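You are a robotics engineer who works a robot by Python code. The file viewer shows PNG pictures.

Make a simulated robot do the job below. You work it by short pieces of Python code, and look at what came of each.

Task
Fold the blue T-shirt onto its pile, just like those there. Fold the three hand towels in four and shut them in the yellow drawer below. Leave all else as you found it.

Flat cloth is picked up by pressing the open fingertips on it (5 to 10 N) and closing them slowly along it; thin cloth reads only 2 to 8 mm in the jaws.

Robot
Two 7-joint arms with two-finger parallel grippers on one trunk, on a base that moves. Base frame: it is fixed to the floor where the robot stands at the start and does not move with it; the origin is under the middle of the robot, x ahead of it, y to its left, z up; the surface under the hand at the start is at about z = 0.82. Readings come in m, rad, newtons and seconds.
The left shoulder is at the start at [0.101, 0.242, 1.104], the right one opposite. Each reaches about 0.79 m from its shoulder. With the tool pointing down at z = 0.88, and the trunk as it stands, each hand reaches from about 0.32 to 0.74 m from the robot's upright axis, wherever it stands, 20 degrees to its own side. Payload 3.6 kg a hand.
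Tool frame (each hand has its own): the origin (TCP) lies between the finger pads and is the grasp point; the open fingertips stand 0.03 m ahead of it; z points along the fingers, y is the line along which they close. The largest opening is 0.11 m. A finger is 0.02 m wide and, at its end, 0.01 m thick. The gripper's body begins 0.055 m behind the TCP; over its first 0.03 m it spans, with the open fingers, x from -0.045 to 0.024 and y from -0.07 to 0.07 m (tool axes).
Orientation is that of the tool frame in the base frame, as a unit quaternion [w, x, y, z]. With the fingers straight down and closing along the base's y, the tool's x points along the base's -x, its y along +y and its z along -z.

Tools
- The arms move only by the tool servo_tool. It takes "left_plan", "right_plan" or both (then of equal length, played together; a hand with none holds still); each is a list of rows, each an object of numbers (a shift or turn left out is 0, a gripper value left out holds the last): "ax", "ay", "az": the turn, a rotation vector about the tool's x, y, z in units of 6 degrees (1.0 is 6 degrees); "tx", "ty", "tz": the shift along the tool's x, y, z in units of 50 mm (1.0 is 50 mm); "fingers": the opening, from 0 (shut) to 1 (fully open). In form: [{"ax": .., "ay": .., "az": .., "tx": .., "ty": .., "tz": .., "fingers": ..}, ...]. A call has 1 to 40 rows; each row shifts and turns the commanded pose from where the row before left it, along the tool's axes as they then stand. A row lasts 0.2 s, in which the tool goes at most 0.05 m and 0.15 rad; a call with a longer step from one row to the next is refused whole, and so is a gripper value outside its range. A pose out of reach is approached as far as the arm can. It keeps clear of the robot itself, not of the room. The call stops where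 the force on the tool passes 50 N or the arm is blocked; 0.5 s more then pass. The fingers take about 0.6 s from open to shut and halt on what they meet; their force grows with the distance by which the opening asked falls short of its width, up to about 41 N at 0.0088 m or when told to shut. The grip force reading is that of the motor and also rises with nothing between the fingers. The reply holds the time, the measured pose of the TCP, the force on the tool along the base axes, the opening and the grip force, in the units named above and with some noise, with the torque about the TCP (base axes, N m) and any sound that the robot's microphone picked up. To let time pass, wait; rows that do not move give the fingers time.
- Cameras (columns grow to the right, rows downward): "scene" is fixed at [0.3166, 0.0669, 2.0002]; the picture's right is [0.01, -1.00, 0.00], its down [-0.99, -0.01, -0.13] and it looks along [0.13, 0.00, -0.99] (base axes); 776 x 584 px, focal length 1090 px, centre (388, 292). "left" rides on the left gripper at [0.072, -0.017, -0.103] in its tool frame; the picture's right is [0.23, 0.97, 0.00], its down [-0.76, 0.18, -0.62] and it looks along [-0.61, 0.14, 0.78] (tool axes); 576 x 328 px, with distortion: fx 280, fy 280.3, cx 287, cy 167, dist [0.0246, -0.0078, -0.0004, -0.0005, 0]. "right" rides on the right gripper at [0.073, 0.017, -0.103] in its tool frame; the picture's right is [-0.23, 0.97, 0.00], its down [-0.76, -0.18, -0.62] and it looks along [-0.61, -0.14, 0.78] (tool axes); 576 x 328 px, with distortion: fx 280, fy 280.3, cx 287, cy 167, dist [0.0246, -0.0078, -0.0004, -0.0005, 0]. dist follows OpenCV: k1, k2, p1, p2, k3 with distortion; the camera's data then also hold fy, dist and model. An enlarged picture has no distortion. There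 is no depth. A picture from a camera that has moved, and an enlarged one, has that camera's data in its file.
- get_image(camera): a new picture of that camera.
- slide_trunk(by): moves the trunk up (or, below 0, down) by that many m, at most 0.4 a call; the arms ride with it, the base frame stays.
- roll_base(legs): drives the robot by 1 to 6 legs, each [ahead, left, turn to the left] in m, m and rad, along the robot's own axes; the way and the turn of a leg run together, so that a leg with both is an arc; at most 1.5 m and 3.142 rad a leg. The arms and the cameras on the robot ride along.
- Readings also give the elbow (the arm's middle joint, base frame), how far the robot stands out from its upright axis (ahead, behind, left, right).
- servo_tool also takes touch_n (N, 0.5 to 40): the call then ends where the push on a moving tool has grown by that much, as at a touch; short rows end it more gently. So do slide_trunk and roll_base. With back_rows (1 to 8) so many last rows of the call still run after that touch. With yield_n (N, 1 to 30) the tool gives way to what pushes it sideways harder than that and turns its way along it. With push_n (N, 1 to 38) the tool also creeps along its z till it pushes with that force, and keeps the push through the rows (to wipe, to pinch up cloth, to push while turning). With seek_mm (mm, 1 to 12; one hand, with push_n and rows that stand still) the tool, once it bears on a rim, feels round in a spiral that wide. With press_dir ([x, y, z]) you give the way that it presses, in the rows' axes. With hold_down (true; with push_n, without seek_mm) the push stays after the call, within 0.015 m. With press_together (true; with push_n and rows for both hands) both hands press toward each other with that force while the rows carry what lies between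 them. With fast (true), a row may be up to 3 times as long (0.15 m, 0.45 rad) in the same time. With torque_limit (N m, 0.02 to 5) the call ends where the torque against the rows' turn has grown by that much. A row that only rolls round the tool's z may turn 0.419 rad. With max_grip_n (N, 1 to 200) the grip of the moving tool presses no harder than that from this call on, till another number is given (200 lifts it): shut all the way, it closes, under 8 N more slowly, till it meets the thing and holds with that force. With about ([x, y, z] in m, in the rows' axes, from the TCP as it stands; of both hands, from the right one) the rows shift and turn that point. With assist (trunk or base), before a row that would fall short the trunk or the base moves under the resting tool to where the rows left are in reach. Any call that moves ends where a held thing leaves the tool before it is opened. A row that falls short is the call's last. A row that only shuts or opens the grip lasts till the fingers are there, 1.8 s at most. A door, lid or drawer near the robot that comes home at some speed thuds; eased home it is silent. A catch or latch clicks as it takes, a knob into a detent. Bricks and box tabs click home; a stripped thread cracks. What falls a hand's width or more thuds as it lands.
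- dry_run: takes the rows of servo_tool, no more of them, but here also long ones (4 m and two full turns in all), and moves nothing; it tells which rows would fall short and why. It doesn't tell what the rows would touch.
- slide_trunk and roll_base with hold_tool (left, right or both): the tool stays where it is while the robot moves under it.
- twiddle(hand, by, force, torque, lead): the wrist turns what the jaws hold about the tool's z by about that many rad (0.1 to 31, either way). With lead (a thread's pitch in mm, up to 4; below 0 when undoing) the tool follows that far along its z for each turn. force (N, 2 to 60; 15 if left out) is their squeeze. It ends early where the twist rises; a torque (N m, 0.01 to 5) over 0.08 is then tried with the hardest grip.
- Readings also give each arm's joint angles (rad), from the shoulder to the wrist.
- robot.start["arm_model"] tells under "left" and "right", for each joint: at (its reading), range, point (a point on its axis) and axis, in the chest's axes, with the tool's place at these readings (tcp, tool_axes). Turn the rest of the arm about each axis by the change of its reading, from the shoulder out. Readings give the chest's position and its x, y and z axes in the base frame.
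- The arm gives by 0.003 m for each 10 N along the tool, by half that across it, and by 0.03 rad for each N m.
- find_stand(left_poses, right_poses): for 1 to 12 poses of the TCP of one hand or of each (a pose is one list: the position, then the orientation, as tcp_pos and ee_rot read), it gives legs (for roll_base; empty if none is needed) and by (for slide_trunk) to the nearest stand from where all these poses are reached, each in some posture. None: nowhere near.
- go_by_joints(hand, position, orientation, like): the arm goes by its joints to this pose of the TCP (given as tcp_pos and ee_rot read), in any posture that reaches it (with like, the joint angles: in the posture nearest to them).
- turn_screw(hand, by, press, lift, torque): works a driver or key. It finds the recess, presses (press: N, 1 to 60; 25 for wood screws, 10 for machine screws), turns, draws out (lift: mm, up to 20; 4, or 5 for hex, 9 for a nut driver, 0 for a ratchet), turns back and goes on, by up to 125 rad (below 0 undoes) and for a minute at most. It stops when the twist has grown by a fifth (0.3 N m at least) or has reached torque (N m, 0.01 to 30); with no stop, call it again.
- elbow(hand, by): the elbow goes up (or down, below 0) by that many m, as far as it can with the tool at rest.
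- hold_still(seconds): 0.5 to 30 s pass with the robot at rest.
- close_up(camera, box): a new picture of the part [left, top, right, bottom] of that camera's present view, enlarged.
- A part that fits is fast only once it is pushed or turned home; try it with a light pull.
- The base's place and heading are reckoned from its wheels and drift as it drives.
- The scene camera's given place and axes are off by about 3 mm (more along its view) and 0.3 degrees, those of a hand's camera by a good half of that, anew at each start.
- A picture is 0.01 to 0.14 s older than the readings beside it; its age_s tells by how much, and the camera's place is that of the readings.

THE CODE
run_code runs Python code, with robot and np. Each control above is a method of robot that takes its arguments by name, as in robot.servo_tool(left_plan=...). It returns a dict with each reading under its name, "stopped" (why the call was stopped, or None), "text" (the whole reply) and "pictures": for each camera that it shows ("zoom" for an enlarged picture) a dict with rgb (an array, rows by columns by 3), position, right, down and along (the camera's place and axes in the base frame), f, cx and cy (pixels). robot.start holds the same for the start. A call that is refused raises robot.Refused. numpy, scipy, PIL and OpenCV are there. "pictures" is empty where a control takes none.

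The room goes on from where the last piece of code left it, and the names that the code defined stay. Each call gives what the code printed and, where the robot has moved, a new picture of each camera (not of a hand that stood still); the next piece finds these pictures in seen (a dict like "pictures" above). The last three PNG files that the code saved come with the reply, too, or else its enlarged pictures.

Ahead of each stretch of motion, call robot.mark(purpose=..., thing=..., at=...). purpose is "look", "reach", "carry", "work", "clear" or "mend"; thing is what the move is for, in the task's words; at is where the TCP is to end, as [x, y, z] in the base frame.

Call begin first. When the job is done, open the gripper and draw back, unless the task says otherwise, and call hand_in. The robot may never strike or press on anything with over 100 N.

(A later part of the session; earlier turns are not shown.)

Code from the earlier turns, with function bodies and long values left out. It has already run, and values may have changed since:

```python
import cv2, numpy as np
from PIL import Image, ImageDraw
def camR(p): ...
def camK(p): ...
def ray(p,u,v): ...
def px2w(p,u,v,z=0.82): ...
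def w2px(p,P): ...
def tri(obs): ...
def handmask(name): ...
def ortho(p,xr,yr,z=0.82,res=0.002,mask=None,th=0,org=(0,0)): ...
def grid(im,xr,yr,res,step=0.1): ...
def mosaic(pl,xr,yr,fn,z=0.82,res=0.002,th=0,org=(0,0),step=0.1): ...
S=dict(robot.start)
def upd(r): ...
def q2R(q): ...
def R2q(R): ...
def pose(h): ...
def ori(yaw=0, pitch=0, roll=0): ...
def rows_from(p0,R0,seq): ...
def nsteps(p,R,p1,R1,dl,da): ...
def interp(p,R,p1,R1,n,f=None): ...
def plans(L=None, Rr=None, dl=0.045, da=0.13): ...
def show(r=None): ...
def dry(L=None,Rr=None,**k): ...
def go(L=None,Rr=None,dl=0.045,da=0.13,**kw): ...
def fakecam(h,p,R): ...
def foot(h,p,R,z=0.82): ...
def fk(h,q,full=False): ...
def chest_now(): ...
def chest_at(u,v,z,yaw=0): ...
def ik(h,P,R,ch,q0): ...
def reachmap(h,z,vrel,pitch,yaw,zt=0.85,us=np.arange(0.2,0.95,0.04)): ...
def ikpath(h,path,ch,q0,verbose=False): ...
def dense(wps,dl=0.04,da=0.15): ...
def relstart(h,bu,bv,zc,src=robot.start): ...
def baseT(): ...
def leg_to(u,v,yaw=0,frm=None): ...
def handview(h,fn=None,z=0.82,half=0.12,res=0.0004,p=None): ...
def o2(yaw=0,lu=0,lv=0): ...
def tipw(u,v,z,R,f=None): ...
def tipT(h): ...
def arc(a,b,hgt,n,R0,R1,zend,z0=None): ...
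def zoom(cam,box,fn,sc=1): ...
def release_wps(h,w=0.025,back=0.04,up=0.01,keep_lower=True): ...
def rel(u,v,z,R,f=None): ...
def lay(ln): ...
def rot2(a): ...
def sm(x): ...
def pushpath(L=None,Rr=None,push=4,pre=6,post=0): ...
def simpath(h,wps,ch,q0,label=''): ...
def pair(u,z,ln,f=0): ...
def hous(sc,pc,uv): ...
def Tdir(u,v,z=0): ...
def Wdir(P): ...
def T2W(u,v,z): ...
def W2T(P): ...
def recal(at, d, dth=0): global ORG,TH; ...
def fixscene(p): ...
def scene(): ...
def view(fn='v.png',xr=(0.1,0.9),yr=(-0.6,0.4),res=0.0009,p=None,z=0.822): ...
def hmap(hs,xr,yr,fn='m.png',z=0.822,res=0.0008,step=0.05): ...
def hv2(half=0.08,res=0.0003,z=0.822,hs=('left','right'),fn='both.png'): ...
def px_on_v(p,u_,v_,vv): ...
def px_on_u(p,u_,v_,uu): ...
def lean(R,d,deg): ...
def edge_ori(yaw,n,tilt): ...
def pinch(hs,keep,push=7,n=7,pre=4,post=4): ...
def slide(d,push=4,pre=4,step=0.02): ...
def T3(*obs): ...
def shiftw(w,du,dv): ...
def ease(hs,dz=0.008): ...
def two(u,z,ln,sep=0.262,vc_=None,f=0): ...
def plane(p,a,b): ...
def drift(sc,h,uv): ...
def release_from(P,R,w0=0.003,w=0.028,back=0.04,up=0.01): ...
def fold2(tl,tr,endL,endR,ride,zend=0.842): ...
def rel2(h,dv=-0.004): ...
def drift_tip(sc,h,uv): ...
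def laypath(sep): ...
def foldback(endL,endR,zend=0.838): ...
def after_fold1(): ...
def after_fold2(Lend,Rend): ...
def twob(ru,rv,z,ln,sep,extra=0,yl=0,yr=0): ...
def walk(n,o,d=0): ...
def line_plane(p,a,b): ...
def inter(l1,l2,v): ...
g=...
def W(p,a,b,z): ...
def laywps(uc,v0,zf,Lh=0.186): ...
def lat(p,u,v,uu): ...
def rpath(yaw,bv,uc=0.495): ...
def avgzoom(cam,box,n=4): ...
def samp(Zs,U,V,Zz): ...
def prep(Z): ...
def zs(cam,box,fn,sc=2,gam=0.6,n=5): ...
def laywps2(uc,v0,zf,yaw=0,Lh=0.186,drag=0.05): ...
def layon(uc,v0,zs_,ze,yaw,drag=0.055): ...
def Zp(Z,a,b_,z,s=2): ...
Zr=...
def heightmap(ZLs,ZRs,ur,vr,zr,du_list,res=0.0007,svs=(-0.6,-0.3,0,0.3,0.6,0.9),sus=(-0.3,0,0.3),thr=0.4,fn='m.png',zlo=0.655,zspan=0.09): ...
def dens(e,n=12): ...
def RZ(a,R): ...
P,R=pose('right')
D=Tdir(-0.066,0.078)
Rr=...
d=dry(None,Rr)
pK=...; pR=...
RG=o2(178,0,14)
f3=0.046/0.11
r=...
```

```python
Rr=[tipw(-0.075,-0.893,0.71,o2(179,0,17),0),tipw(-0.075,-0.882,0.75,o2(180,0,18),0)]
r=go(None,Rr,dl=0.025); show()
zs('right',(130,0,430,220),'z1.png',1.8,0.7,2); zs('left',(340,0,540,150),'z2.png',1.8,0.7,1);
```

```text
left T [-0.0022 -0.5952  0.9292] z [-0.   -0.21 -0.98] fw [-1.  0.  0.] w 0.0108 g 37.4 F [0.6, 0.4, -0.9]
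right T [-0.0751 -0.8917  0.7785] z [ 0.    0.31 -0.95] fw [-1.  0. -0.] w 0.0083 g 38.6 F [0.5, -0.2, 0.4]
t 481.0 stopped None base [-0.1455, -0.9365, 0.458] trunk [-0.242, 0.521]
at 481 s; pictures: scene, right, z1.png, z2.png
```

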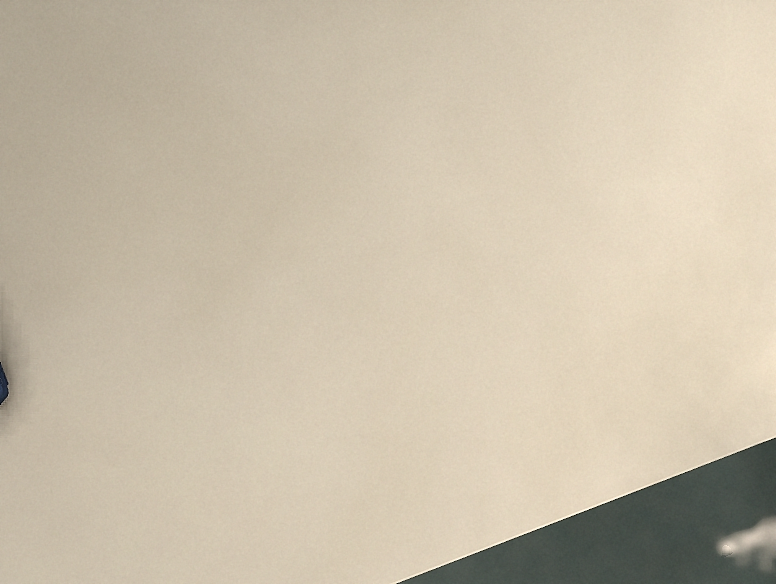

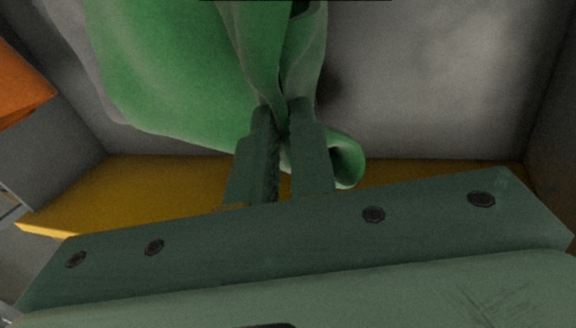

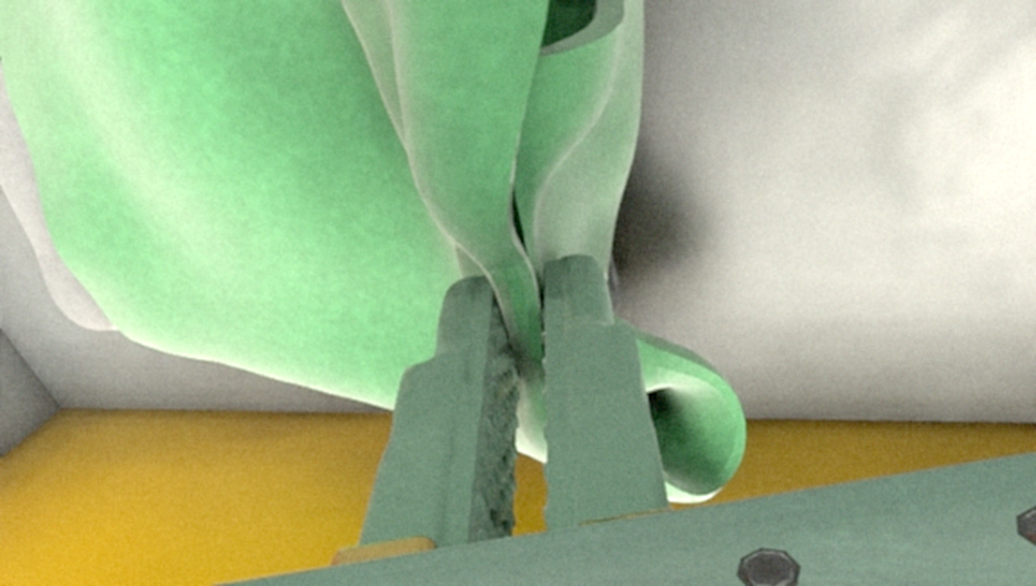

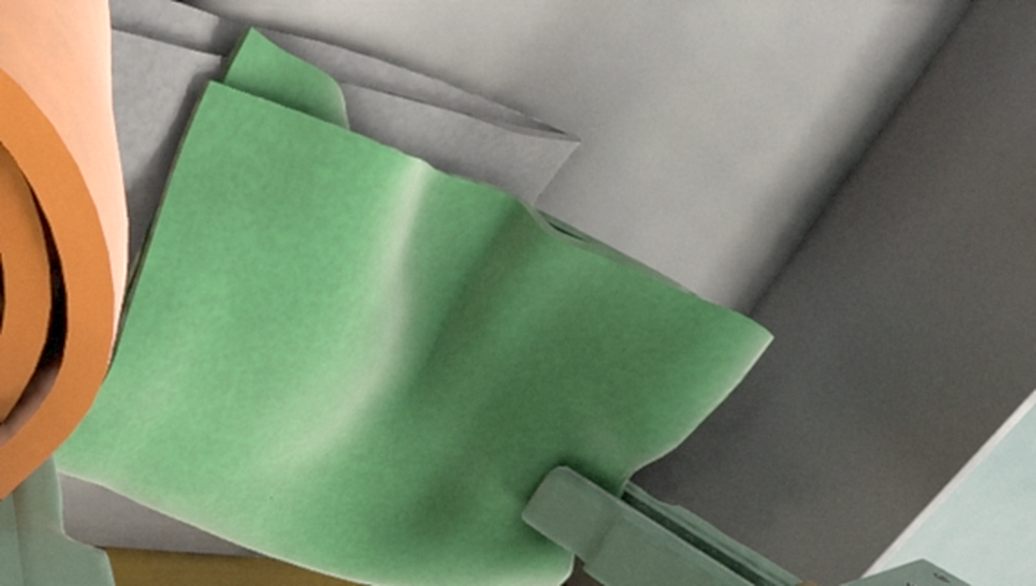

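```python
Rup=[tipw(-0.075,-0.872,0.81,o2(180,0,15),0),tipw(-0.072,-0.868,0.87,o2(180,0,10),0),tipw(-0.065,-0.868,0.925,o2(180,0,4),0)]
Lup=[tipw(0.0,-0.595,0.95,o2(-180,3,-12),0),tipw(0.01,-0.57,1.0,o2(-180,8,-13),0),tipw(0.03,-0.43,1.01,o2(-180,16,-15),0)]
Rmid=[tipw(0.02,-0.92,0.93,o2(180,0,-4),0),tipw(0.08,-0.965,0.91,o2(180,0,-10),0)]
def glay(uc=0.088,v0=-0.985,lnE=-34,zf=0.655,Lh=0.2,tot=0.255):
    st=[(0,Lh+0.022,-11,0),(0.03,Lh+0.004,-13,0),(0.065,Lh-0.014,-17,0),(0.105,Lh-0.04,-22,1),(0.15,0.118,-27,4),(0.195,0.075,lnE+3,10),(0.235,0.04,lnE+1,15),(0.255,0.022,lnE,15)]
    return [tipw(uc+0.008*(lu/15),v0+x*tot/0.255,zf+h,o2(180,lu,ln),0) for x,h,ln,lu in st]
d=dry(Lup,Rup)
for lnE in(-34,-26): d=dry(None,Rup+Rmid+glay(lnE=lnE))
```

```text
8 rows: every row is in reach
23 rows: right hand would fall short: row 19, 20, 21, 22, 23 (row 19: joint 2 at its end (1 is at the shoulder); short by 0.018 m and 0.035 rad; no clear posture reaches the last pose from here; it does with the base 0.071 m ahead and 0.071 to the left and the trunk moved by -0.15; with assist the robot looks for a place from which the rows are in reach)
23 rows: right hand would fall short: row 20, 21, 22, 23 (row 20: joint 2 at its end (1 is at the shoulder); short by 0.027 m and 0.052 rad; the last pose is in reach with the trunk moved by -0.2 m; with assist the robot looks for a place from which the rows are in reach)
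at 481 s; pictures: scene
```

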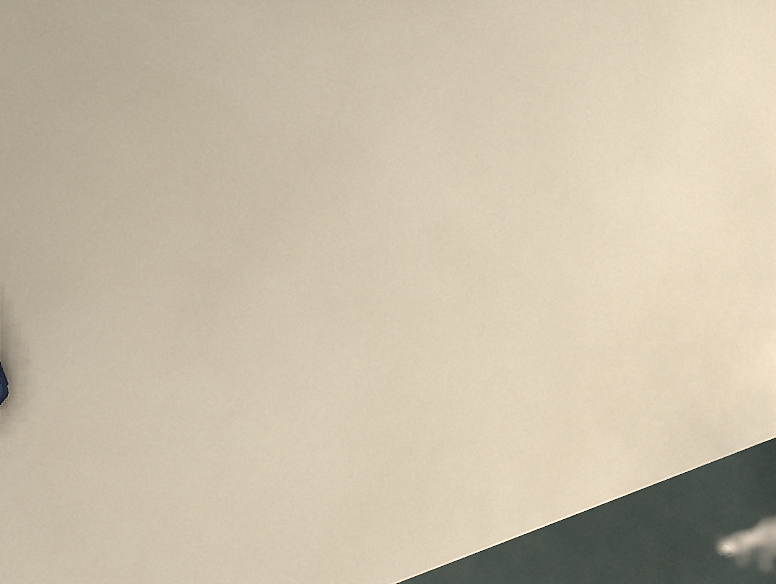

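```python
b=baseT(); q1=simpath('right',[pose('right')]+Rup,chest_now(),S['right_joint angles'],'up')
for bu,bv in[(-0.495,-0.66),(-0.495,-0.62),(-0.475,-0.66),(-0.475,-0.70)]:
    ch2=chest_at(bu,bv,1.128); G_=glay()
    simpath('right',[(Rup[-1][0]+Tdir(bu-b[0],bv-b[1]),Rup[-1][1])]+Rmid+G_+[(G_[-1][0]+Tdir(-0.005,0.02,0.04),G_[-1][1]),tipw(0.07,-0.71,0.82,o2(180,10,-22))],ch2,q1,str((bu,bv)))
```

```text
up right maxerr 0.0 last 0.0 q [ 1.75  0.47 -1.47  1.98  2.21 -1.94 -0.99] margin [1.22 0.87 1.09 0.46 0.65 0.93 1.57]
(-0.495, -0.66) right maxerr 0.0001 last 0.0 q [ 1.58  0.04 -1.63  1.24  1.88 -2.18 -1.13] margin [1.22 0.07 0.77 0.35 0.58 0.66 1.25]
(-0.495, -0.62) right maxerr 0.0 last 0.0 q [ 1.56  0.17 -1.6   1.36  1.87 -2.21 -1.13] margin [1.22 0.29 0.82 0.5  0.58 0.66 1.14]
(-0.475, -0.66) right maxerr 0.0 last 0.0 q [ 1.59  0.07 -1.65  1.34  1.92 -2.21 -1.04] margin [1.22 0.19 0.77 0.5  0.57 0.65 1.31]
(-0.475, -0.7) right maxerr 0.0061 last 0.0 q [ 1.45 -0.07 -1.45  1.2   1.85 -2.42 -0.99] margin [1.21 0.03 0.75 0.41 0.57 0.44 1.4 ]
at 481 s; pictures: none, as the robot has not moved
```

```python
Lup=[tipw(0.005,-0.60,0.94,o2(-180,4,-12),0),tipw(0.018,-0.60,0.98,o2(-180,10,-14),0),tipw(0.03,-0.60,1.01,o2(-180,16,-15),0)]
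d=dry(Lup,Rup,dl=0.03)
if 'every row' in d['text']:
    robot.mark(purpose='mend',thing='green hand towel',at=[float(x) for x in glay()[-1][0]])
    r=go(Lup,Rup,dl=0.03); show()
    r=upd(robot.roll_base(legs=[leg_to(-0.49,-0.635,baseT()[2])],hold_tool='right')); show(); print(baseT(),tipT('left'),tipT('right'))
    pK=robot.get_image(camera='left')['pictures']['left']; Image.fromarray(g(pK['rgb'])).resize((1440,820),Image.LANCZOS).save('z2.png')
    zs('right',(130,0,430,220),'z1.png',1.8,0.7,1)
```

```text
8 rows: every row is in reach
left T [ 0.022  -0.5917  1.0377] z [ 0.27 -0.26 -0.93] fw [-0.96  0.01 -0.28] w 0.0106 g 37.4 F [0.9, 0.5, -0.7]
right T [-0.065  -0.8703  0.9544] z [-0.    0.07 -1.  ] fw [-1. -0.  0.] w 0.008 g 38.3 F [0.0, 0.3, -0.2]
t 483.4 stopped None base [-0.1455, -0.9365, 0.458] trunk [-0.242, 0.521]
left T [ 0.0242 -0.4125  1.0376] z [ 0.27 -0.26 -0.93] fw [-0.96  0.   -0.28] w 0.0106 g 37.1 F [0.7, 0.4, -0.8]
right T [-0.0647 -0.8679  0.955 ] z [-0.    0.07 -1.  ] fw [-1.   -0.01  0.  ] w 0.008 g 39.0 F [0.3, 0.0, 0.0]
t 487.5 stopped None base [-0.2172, -0.778, 0.454] trunk [-0.242, 0.521]
[-0.49   -0.6377  0.6123] [ 0.0323 -0.4202  1.0098] [-0.0648 -0.8658  0.9251]
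at 489 s; pictures: scene, right, left, z2.png, z1.png
```

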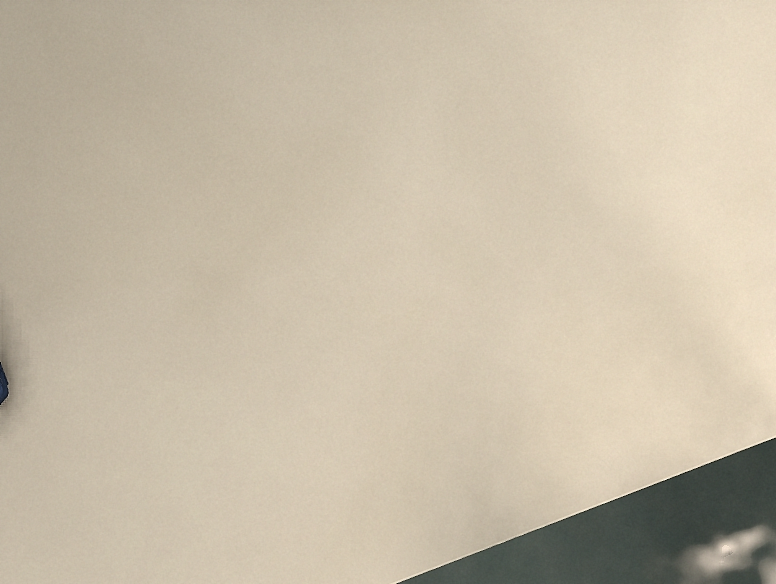

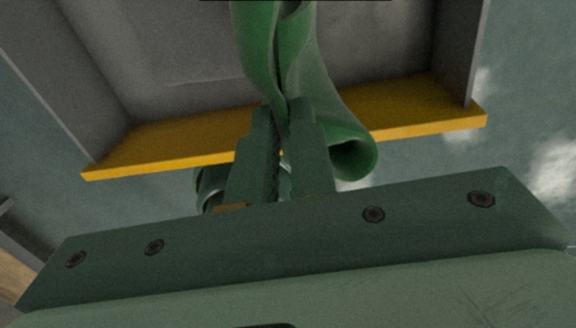

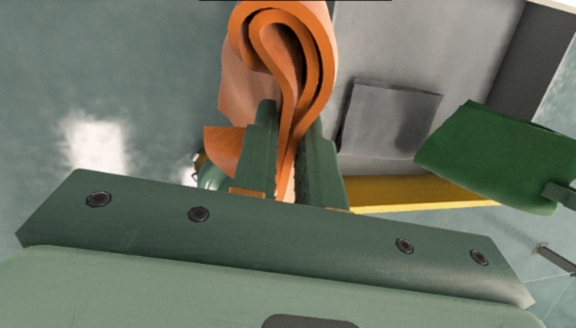

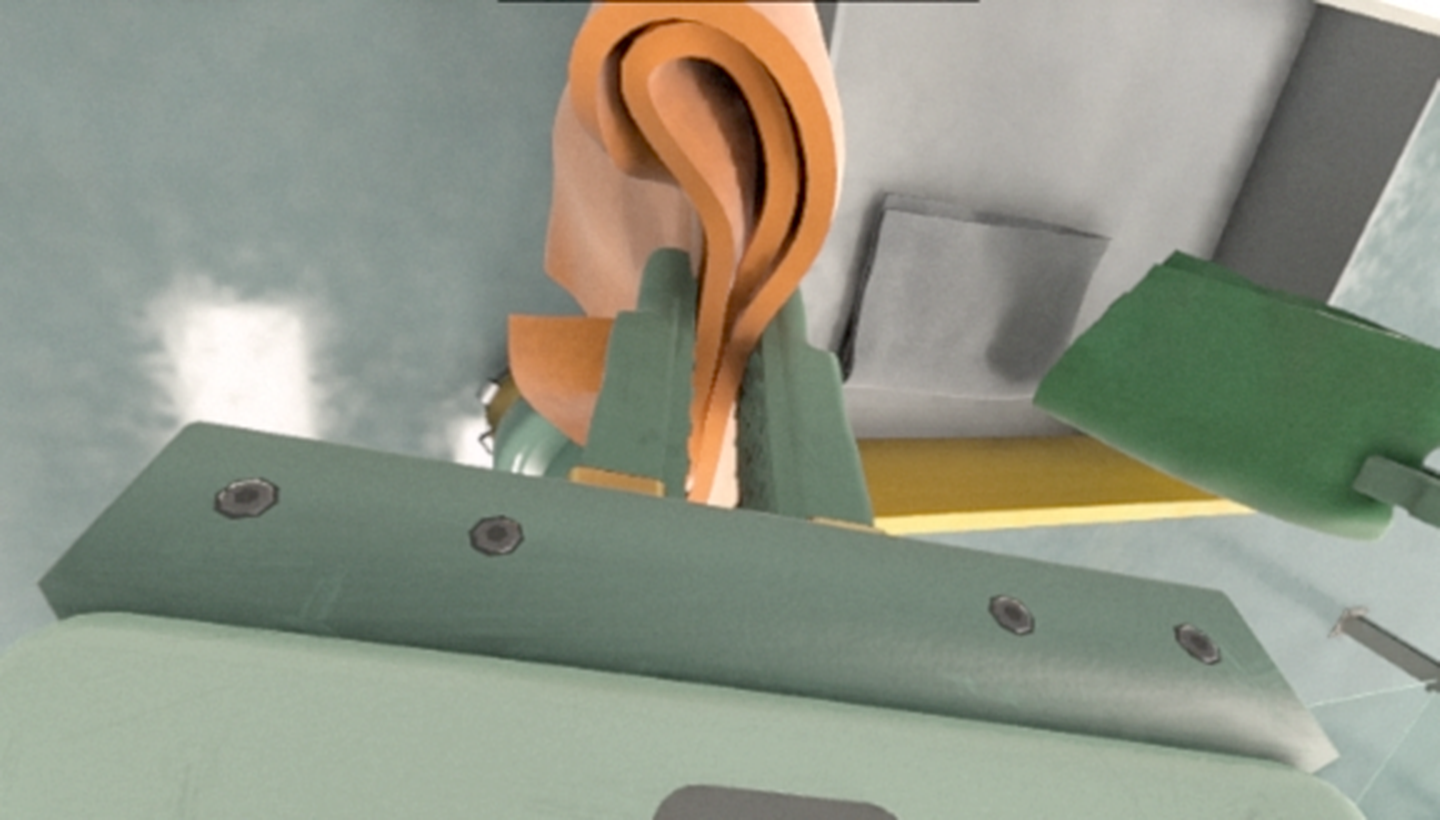

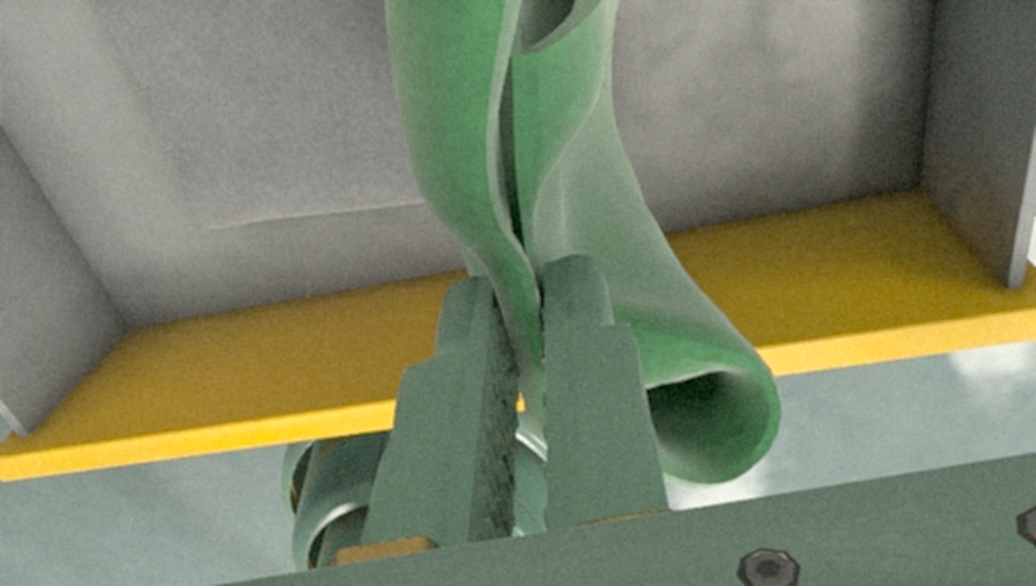

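```python
k=1/2.5
print('grey',W(pK,884,195,0.668),W(pK,1110,237,0.668),W(pK,845,383,0.668),W(pK,1035,398,0.668))
print('green bottom',px_on_v(pK,1176*k,252*k,-0.87).round(3),px_on_v(pK,1153*k,265*k,-0.86).round(3),px_on_v(pK,1034*k,403*k,-0.85).round(3))
print('table edge low',W(pK,1320,2,0.792),W(pK,1438,35,0.792),'front foot',W(pK,860,438,0.655),W(pK,1085,436,0.655),'right wall foot',W(pK,1313,10,0.655),W(pK,1213,260,0.655))
Za=zs('left',(400,85,576,225),'z1.png',2,0.55,3); Zb=zs('left',(325,65,465,170),'z2.png',2,0.9,3)
d=dry(None,Rmid+glay(),dl=0.03)
```

```text
grey [ 0.037 -0.661  0.668] [ 0.027 -0.888  0.668] [-0.114 -0.665  0.668] [-0.123 -0.868  0.668]
green bottom [ 0.029 -0.87   0.747] [ 0.017 -0.86   0.741] [-0.12  -0.85   0.687]
table edge low [ 0.184 -0.848  0.792] [ 0.185 -0.962  0.792] front foot [-0.171 -0.702  0.655] [-0.168 -0.962  0.655] right wall foot [ 0.222 -1.027  0.655] [ 0.016 -1.034  0.655]
24 rows: every row is in reach
at 490 s; pictures: scene, z1.png, z2.png
```

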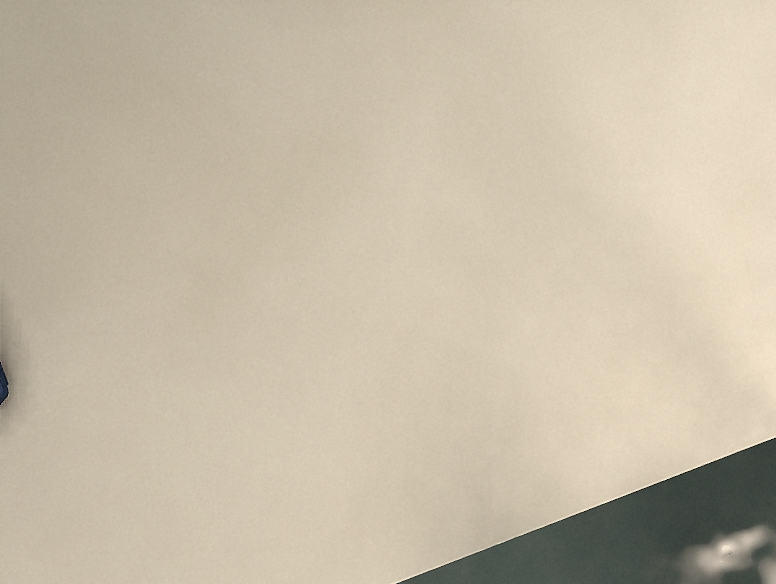

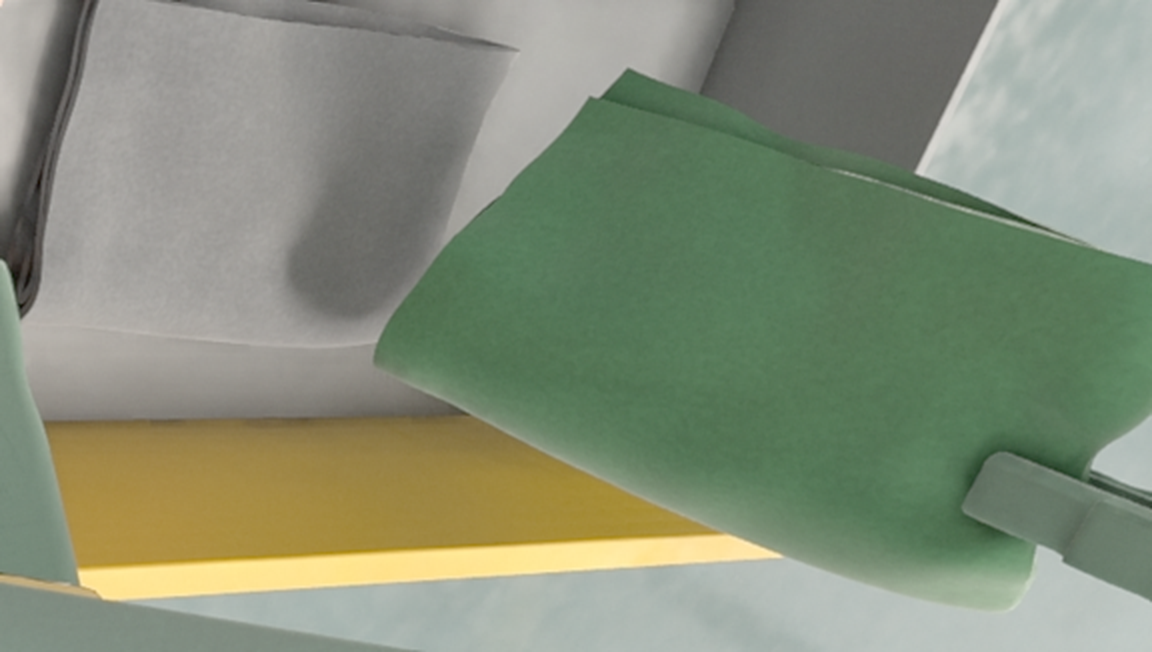

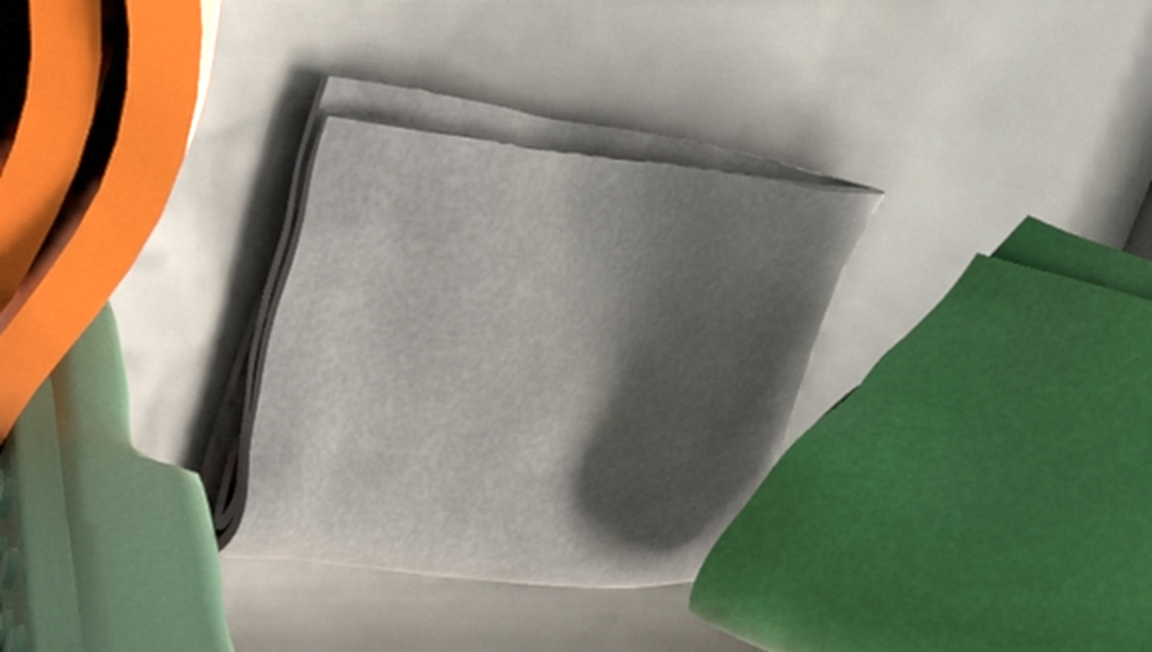

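```python
G_=glay(uc=0.083)
for i,du in zip((4,5,6,7),(0.003,0.006,0.008,0.008)): G_[i]=(G_[i][0]+Tdir(du,0),)+tuple(G_[i][1:])
Rmid=[tipw(0.015,-0.915,0.935,o2(180,0,-3),0),tipw(0.07,-0.955,0.925,o2(180,0,-8),0),tipw(0.081,-0.975,0.90,o2(180,0,-10),0)]
r=go(None,Rmid,dl=0.03); show()
Za=zs('left',(400,0,576,140),'z1.png',1.6,0.55,1)
r=go(None,G_[:4],dl=0.02); show()
Zb=zs('left',(400,0,576,140),'z2.png',1.6,0.55,1)
pR=robot.get_image(camera='right')['pictures']['right']; Image.fromarray(g(pR['rgb'])).resize((1152,656),Image.LANCZOS).save('z3.png')
```

```text
left T [ 0.0242 -0.4124  1.0377] z [ 0.27 -0.26 -0.93] fw [-0.96  0.   -0.28] w 0.0106 g 37.0 F [0.6, 0.5, -0.8]
right T [ 0.08   -0.9697  0.9286] z [ 0.   -0.17 -0.99] fw [-1.  0. -0.] w 0.0074 g 35.6 F [0.6, 0.4, 0.3]
t 492.1 stopped None base [-0.2172, -0.7781, 0.454] trunk [-0.242, 0.521]
left T [ 0.0242 -0.4125  1.0377] z [ 0.27 -0.26 -0.93] fw [-0.96  0.   -0.28] w 0.0106 g 37.3 F [0.7, 0.5, -0.8]
right T [ 0.0835 -0.8689  0.8433] z [ 0.01 -0.38 -0.93] fw [-1.    0.   -0.02] w 0.0071 g 35.0 F [0.5, 0.0, 0.5]
t 495.3 stopped None base [-0.2172, -0.7781, 0.454] trunk [-0.242, 0.521]
at 496 s; pictures: scene, right, z1.png, z2.png, z3.png
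```

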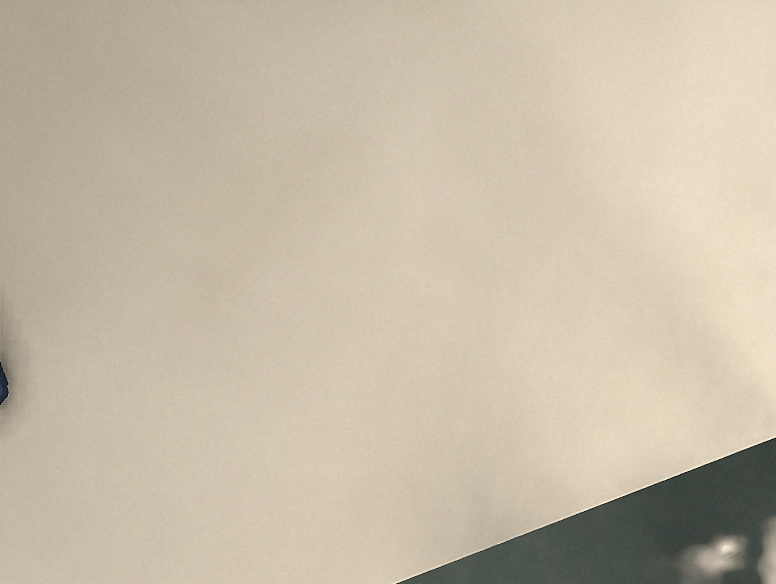

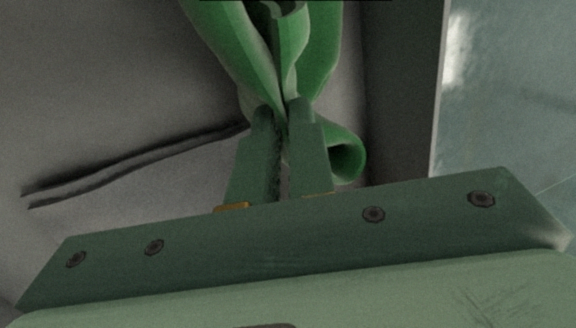

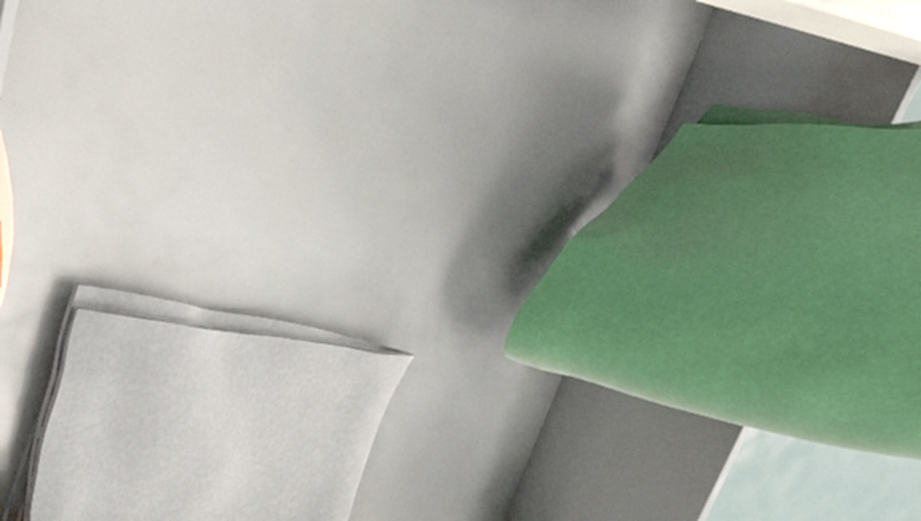

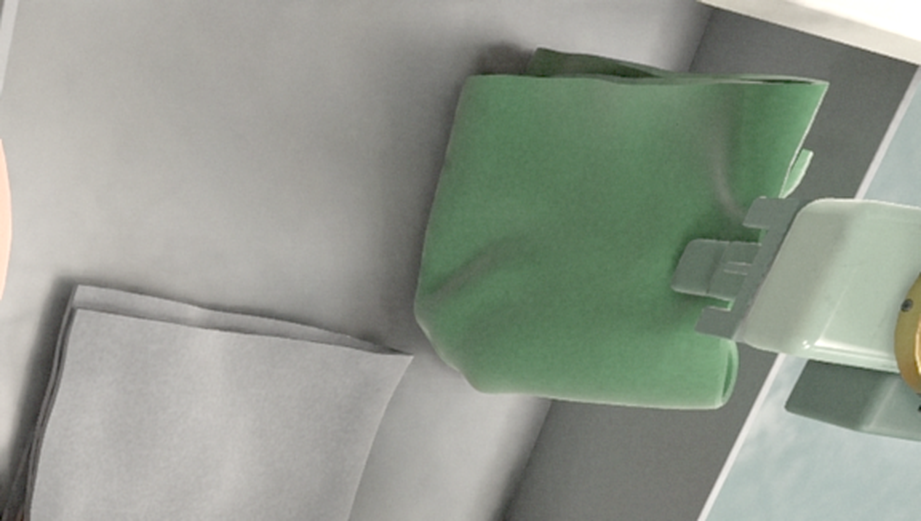

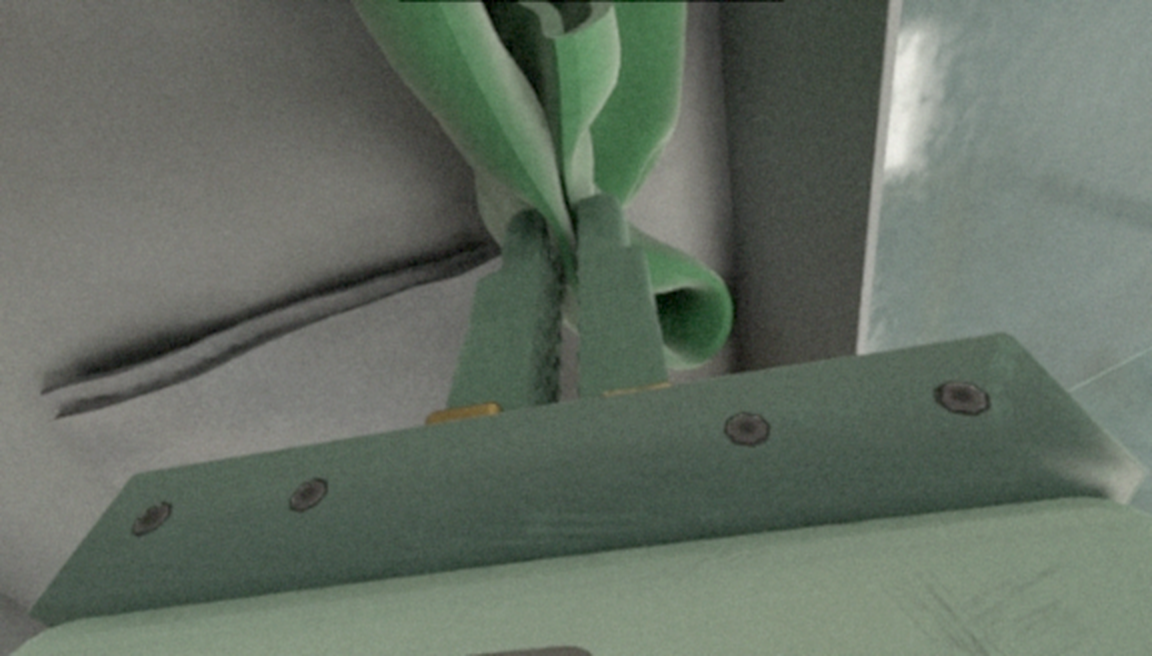

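```python
r=go(None,G_[4:],dl=0.025); show(); print(tipT('right'))
Zb=zs('left',(340,0,576,150),'z2.png',1.8,0.6,1)
pR=robot.get_image(camera='right')['pictures']['right']; Image.fromarray(g(pR['rgb'])).resize((1152,656),Image.LANCZOS).save('z3.png')
```

```text
left T [ 0.0238 -0.4125  1.0377] z [ 0.27 -0.26 -0.93] fw [-0.96  0.   -0.28] w 0.0106 g 37.3 F [1.0, 0.4, -0.7]
right T [ 0.0924 -0.7132  0.7033] z [ 0.22 -0.57 -0.79] fw [-0.97 -0.01 -0.26] w 0.0076 g 37.0 F [1.3, -1.8, 8.9]
t 499.0 stopped None base [-0.2172, -0.7781, 0.454] trunk [-0.242, 0.521]
[ 0.0989 -0.7303  0.6796]
at 499 s; pictures: scene, right, z2.png, z3.png
```

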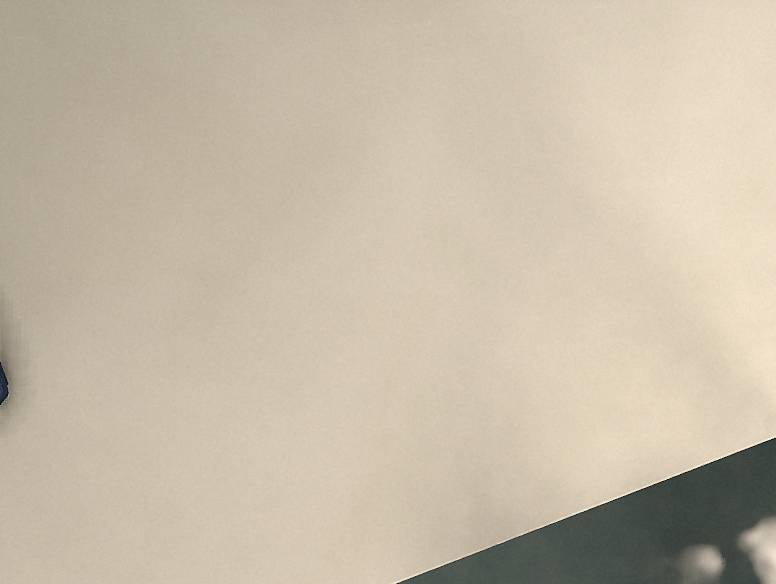

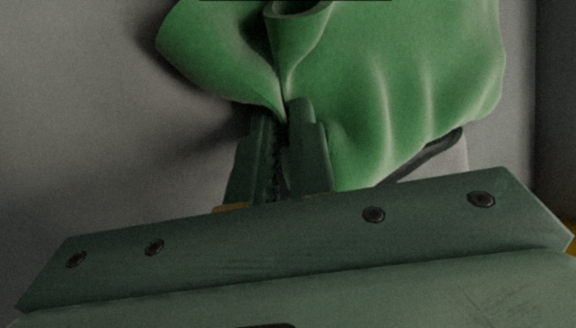

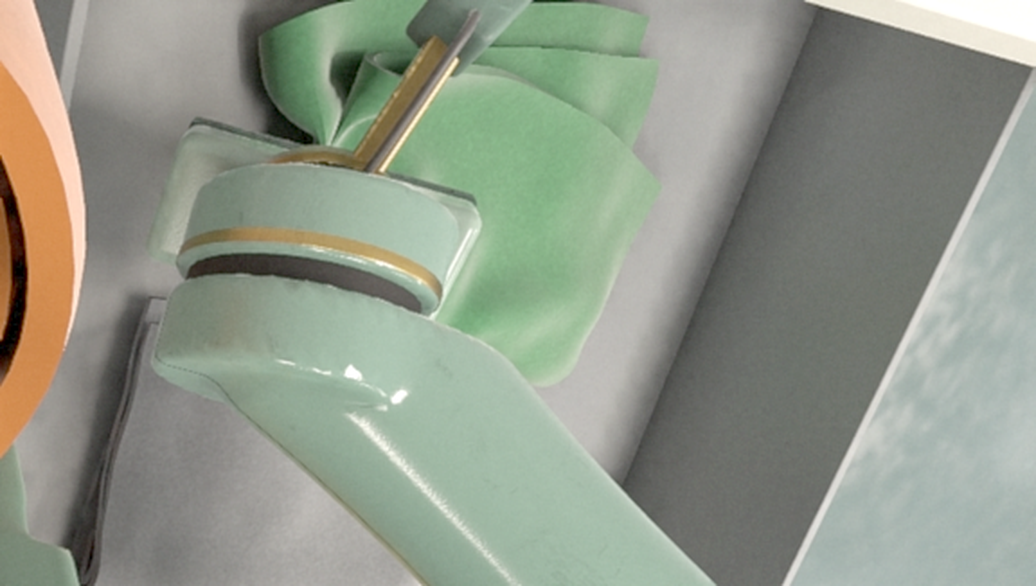

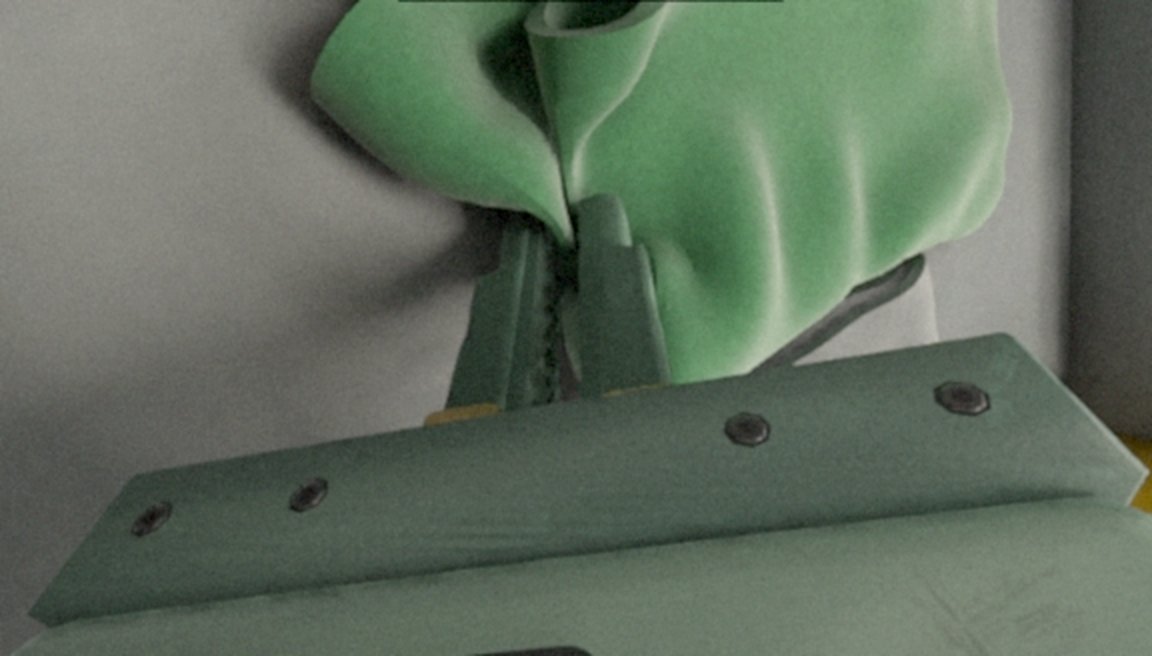

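```python
P,R=pose('right'); t=tipT('right')
Rr=release_from(P+[0,0,0.002],R,w0=0.0076,w=0.036,back=0.036,up=0.012)+[tipw(0.085,-0.715,0.79,o2(180,12,-24),0.45),tipw(0.10,-0.80,0.88,o2(180,4,-6),0.45),tipw(0.13,-0.93,0.93,o2(180,6,12),0.45)]
d=dry(None,Rr)
if 'every row' in d['text']:
    robot.mark(purpose='clear',thing='green hand towel',at=[float(x) for x in Rr[-1][0]])
    r=go(None,Rr); show()
    Zb=zs('left',(335,0,545,135),'z2.png',2.2,0.6,2)
    pR=robot.get_image(camera='right')['pictures']['right']; Image.fromarray(g(pR['rgb'])).resize((1440,820),Image.LANCZOS).save('z3.png'); print(W2T(pR['position']))
    Z8=dict(Zb); Z8['rgb']=np.clip(Zb['rgb'],0,255).astype(np.uint8); hmap([('x',Z8)],(-0.17,0.25),(-1.03,-0.58),'m.png',z=0.666,res=0.0005,step=0.02)
```

```text
14 rows: every row is in reach
left T [ 0.0243 -0.4124  1.0376] z [ 0.27 -0.26 -0.93] fw [-0.96  0.   -0.28] w 0.0106 g 37.4 F [0.7, 0.5, -0.7]
right T [ 0.1263 -0.941   0.953 ] z [ 0.1   0.22 -0.97] fw [-0.99  0.01 -0.1 ] w 0.0497 g 0.1 F [0.2, -0.4, 1.1]
t 502.5 stopped None base [-0.2172, -0.778, 0.454] trunk [-0.242, 0.521]
[ 0.1878 -0.9799  1.0573]
at 503 s; pictures: scene, right, z2.png, z3.png, m.png
```

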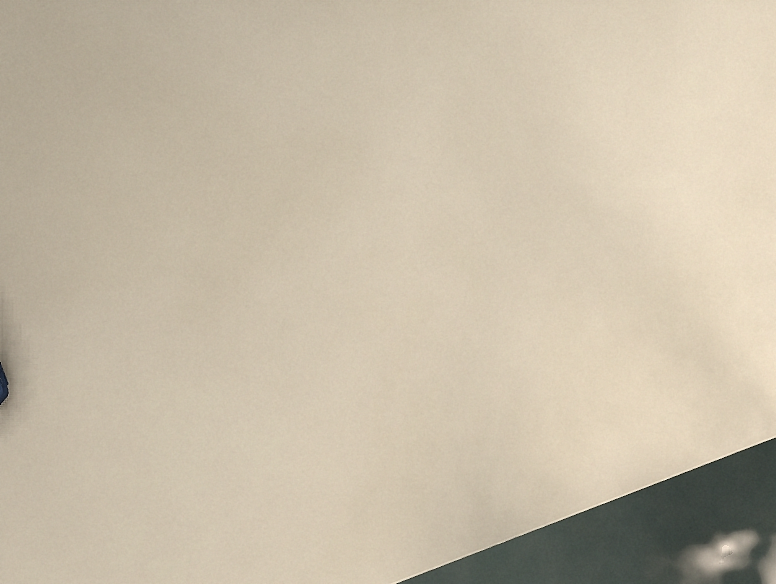

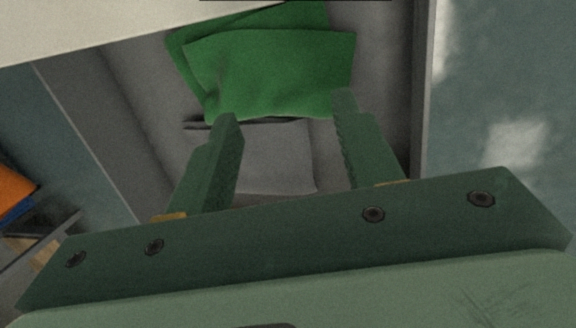

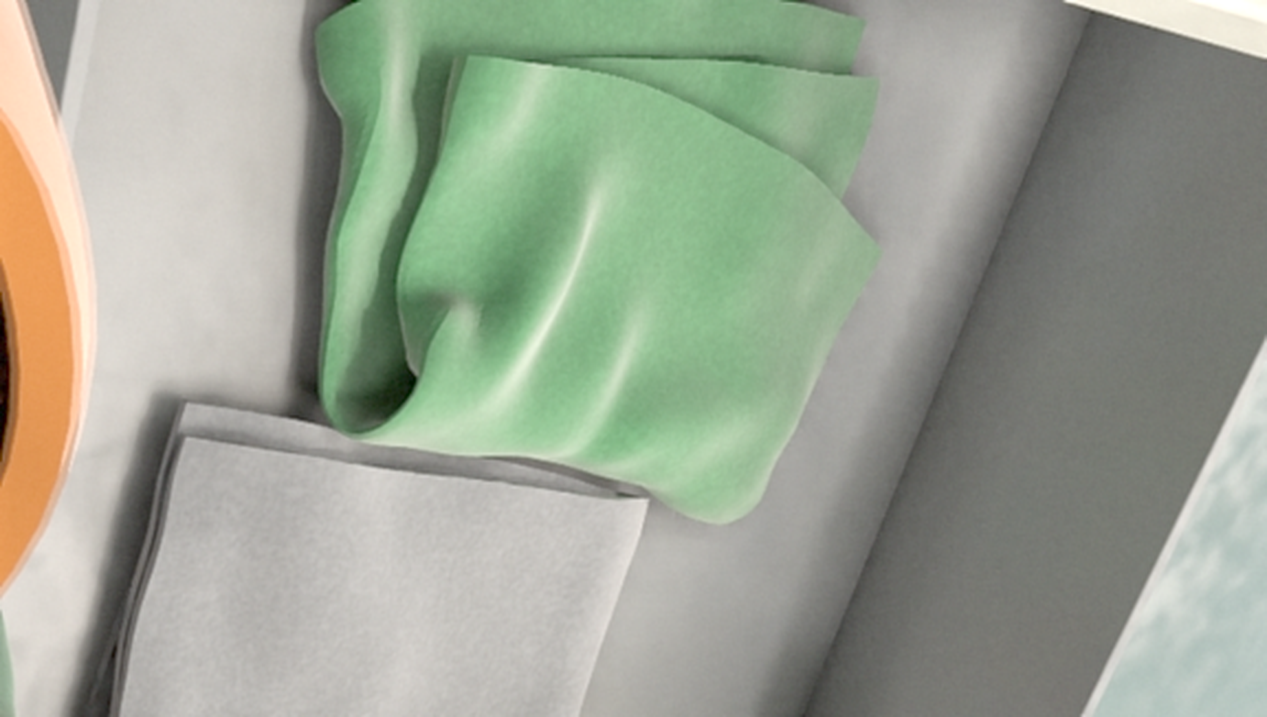

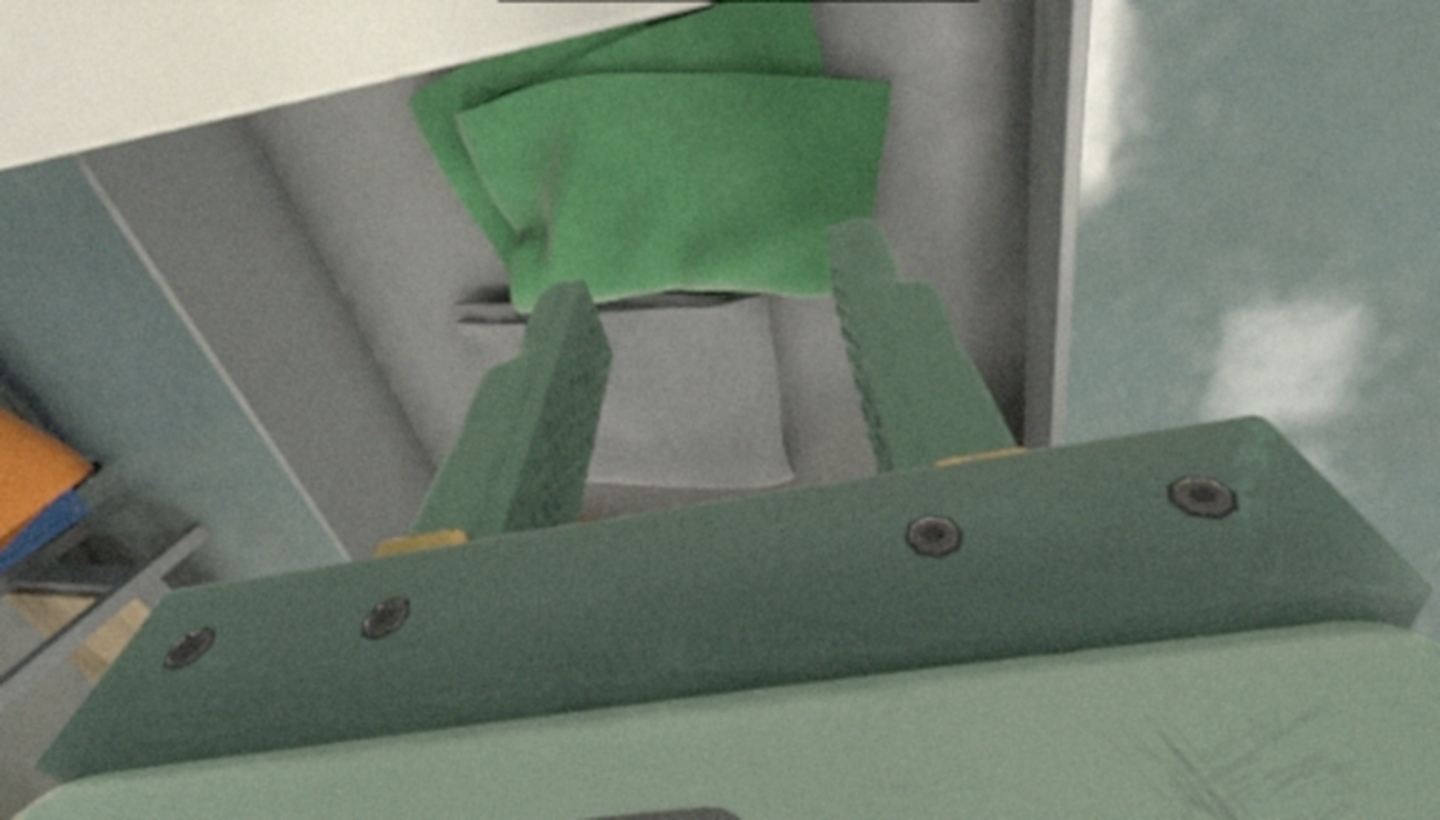

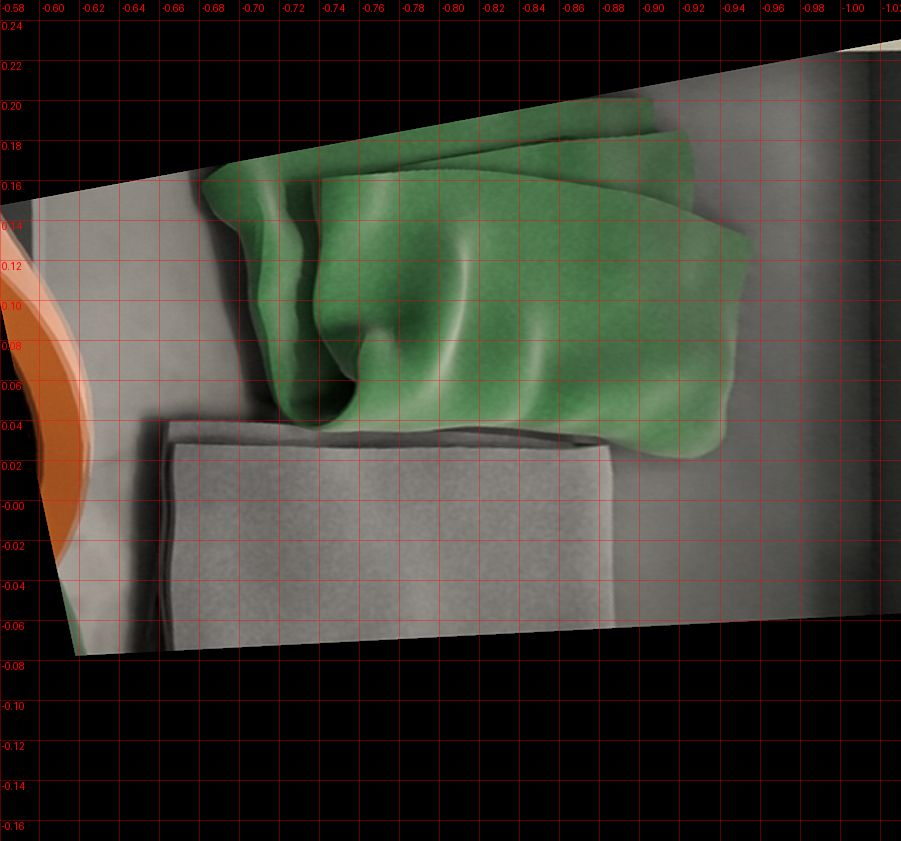

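```python
print('back left corner',Zp(Zr,1072,412,0.655),'back wall foot',Zp(Zr,460,625,0.655),Zp(Zr,760,520,0.655))
print('green corners',Zp(Zb,863,17,0.662,2.2),Zp(Zb,878,78,0.665,2.2),Zp(Zb,880,250,0.668,2.2),'upper fold',Zp(Zb,467,56,0.68,2.2),Zp(Zb,399,290,0.685,2.2),'lower fold',Zp(Zb,317,35,0.668,2.2),Zp(Zb,328,250,0.668,2.2),Zp(Zb,320,385,0.668,2.2))
k=1/2.5
print(T3((Zb,467/2.2,56/2.2),(pR,457*k,116*k)),T3((Zb,317/2.2,35/2.2),(pR,411*k,97*k)),T3((Zb,880/2.2,250/2.2),(pR,890*k,82*k)))
Zc=zs('right',(150,0,380,135),'z1.png',2.2,0.6,4)
```

```text
back left corner [ 0.246 -0.549  0.655] back wall foot [ 0.247 -0.949  0.655] [ 0.246 -0.757  0.655]
green corners [ 0.203 -0.909  0.662] [ 0.185 -0.923  0.665] [ 0.13  -0.953  0.668] upper fold [ 0.158 -0.73   0.68 ] [ 0.086 -0.725  0.685] lower fold [ 0.156 -0.68   0.668] [ 0.095 -0.705  0.668] [ 0.052 -0.716  0.668]
(array([ 0.153, -0.724,  0.689]), array([0.0029, 0.0029])) (array([ 0.16 , -0.683,  0.664]), array([0.0031, 0.0031])) (array([ 0.127, -0.955,  0.667]), array([0.0036, 0.0036]))
at 503 s; pictures: z1.png
```

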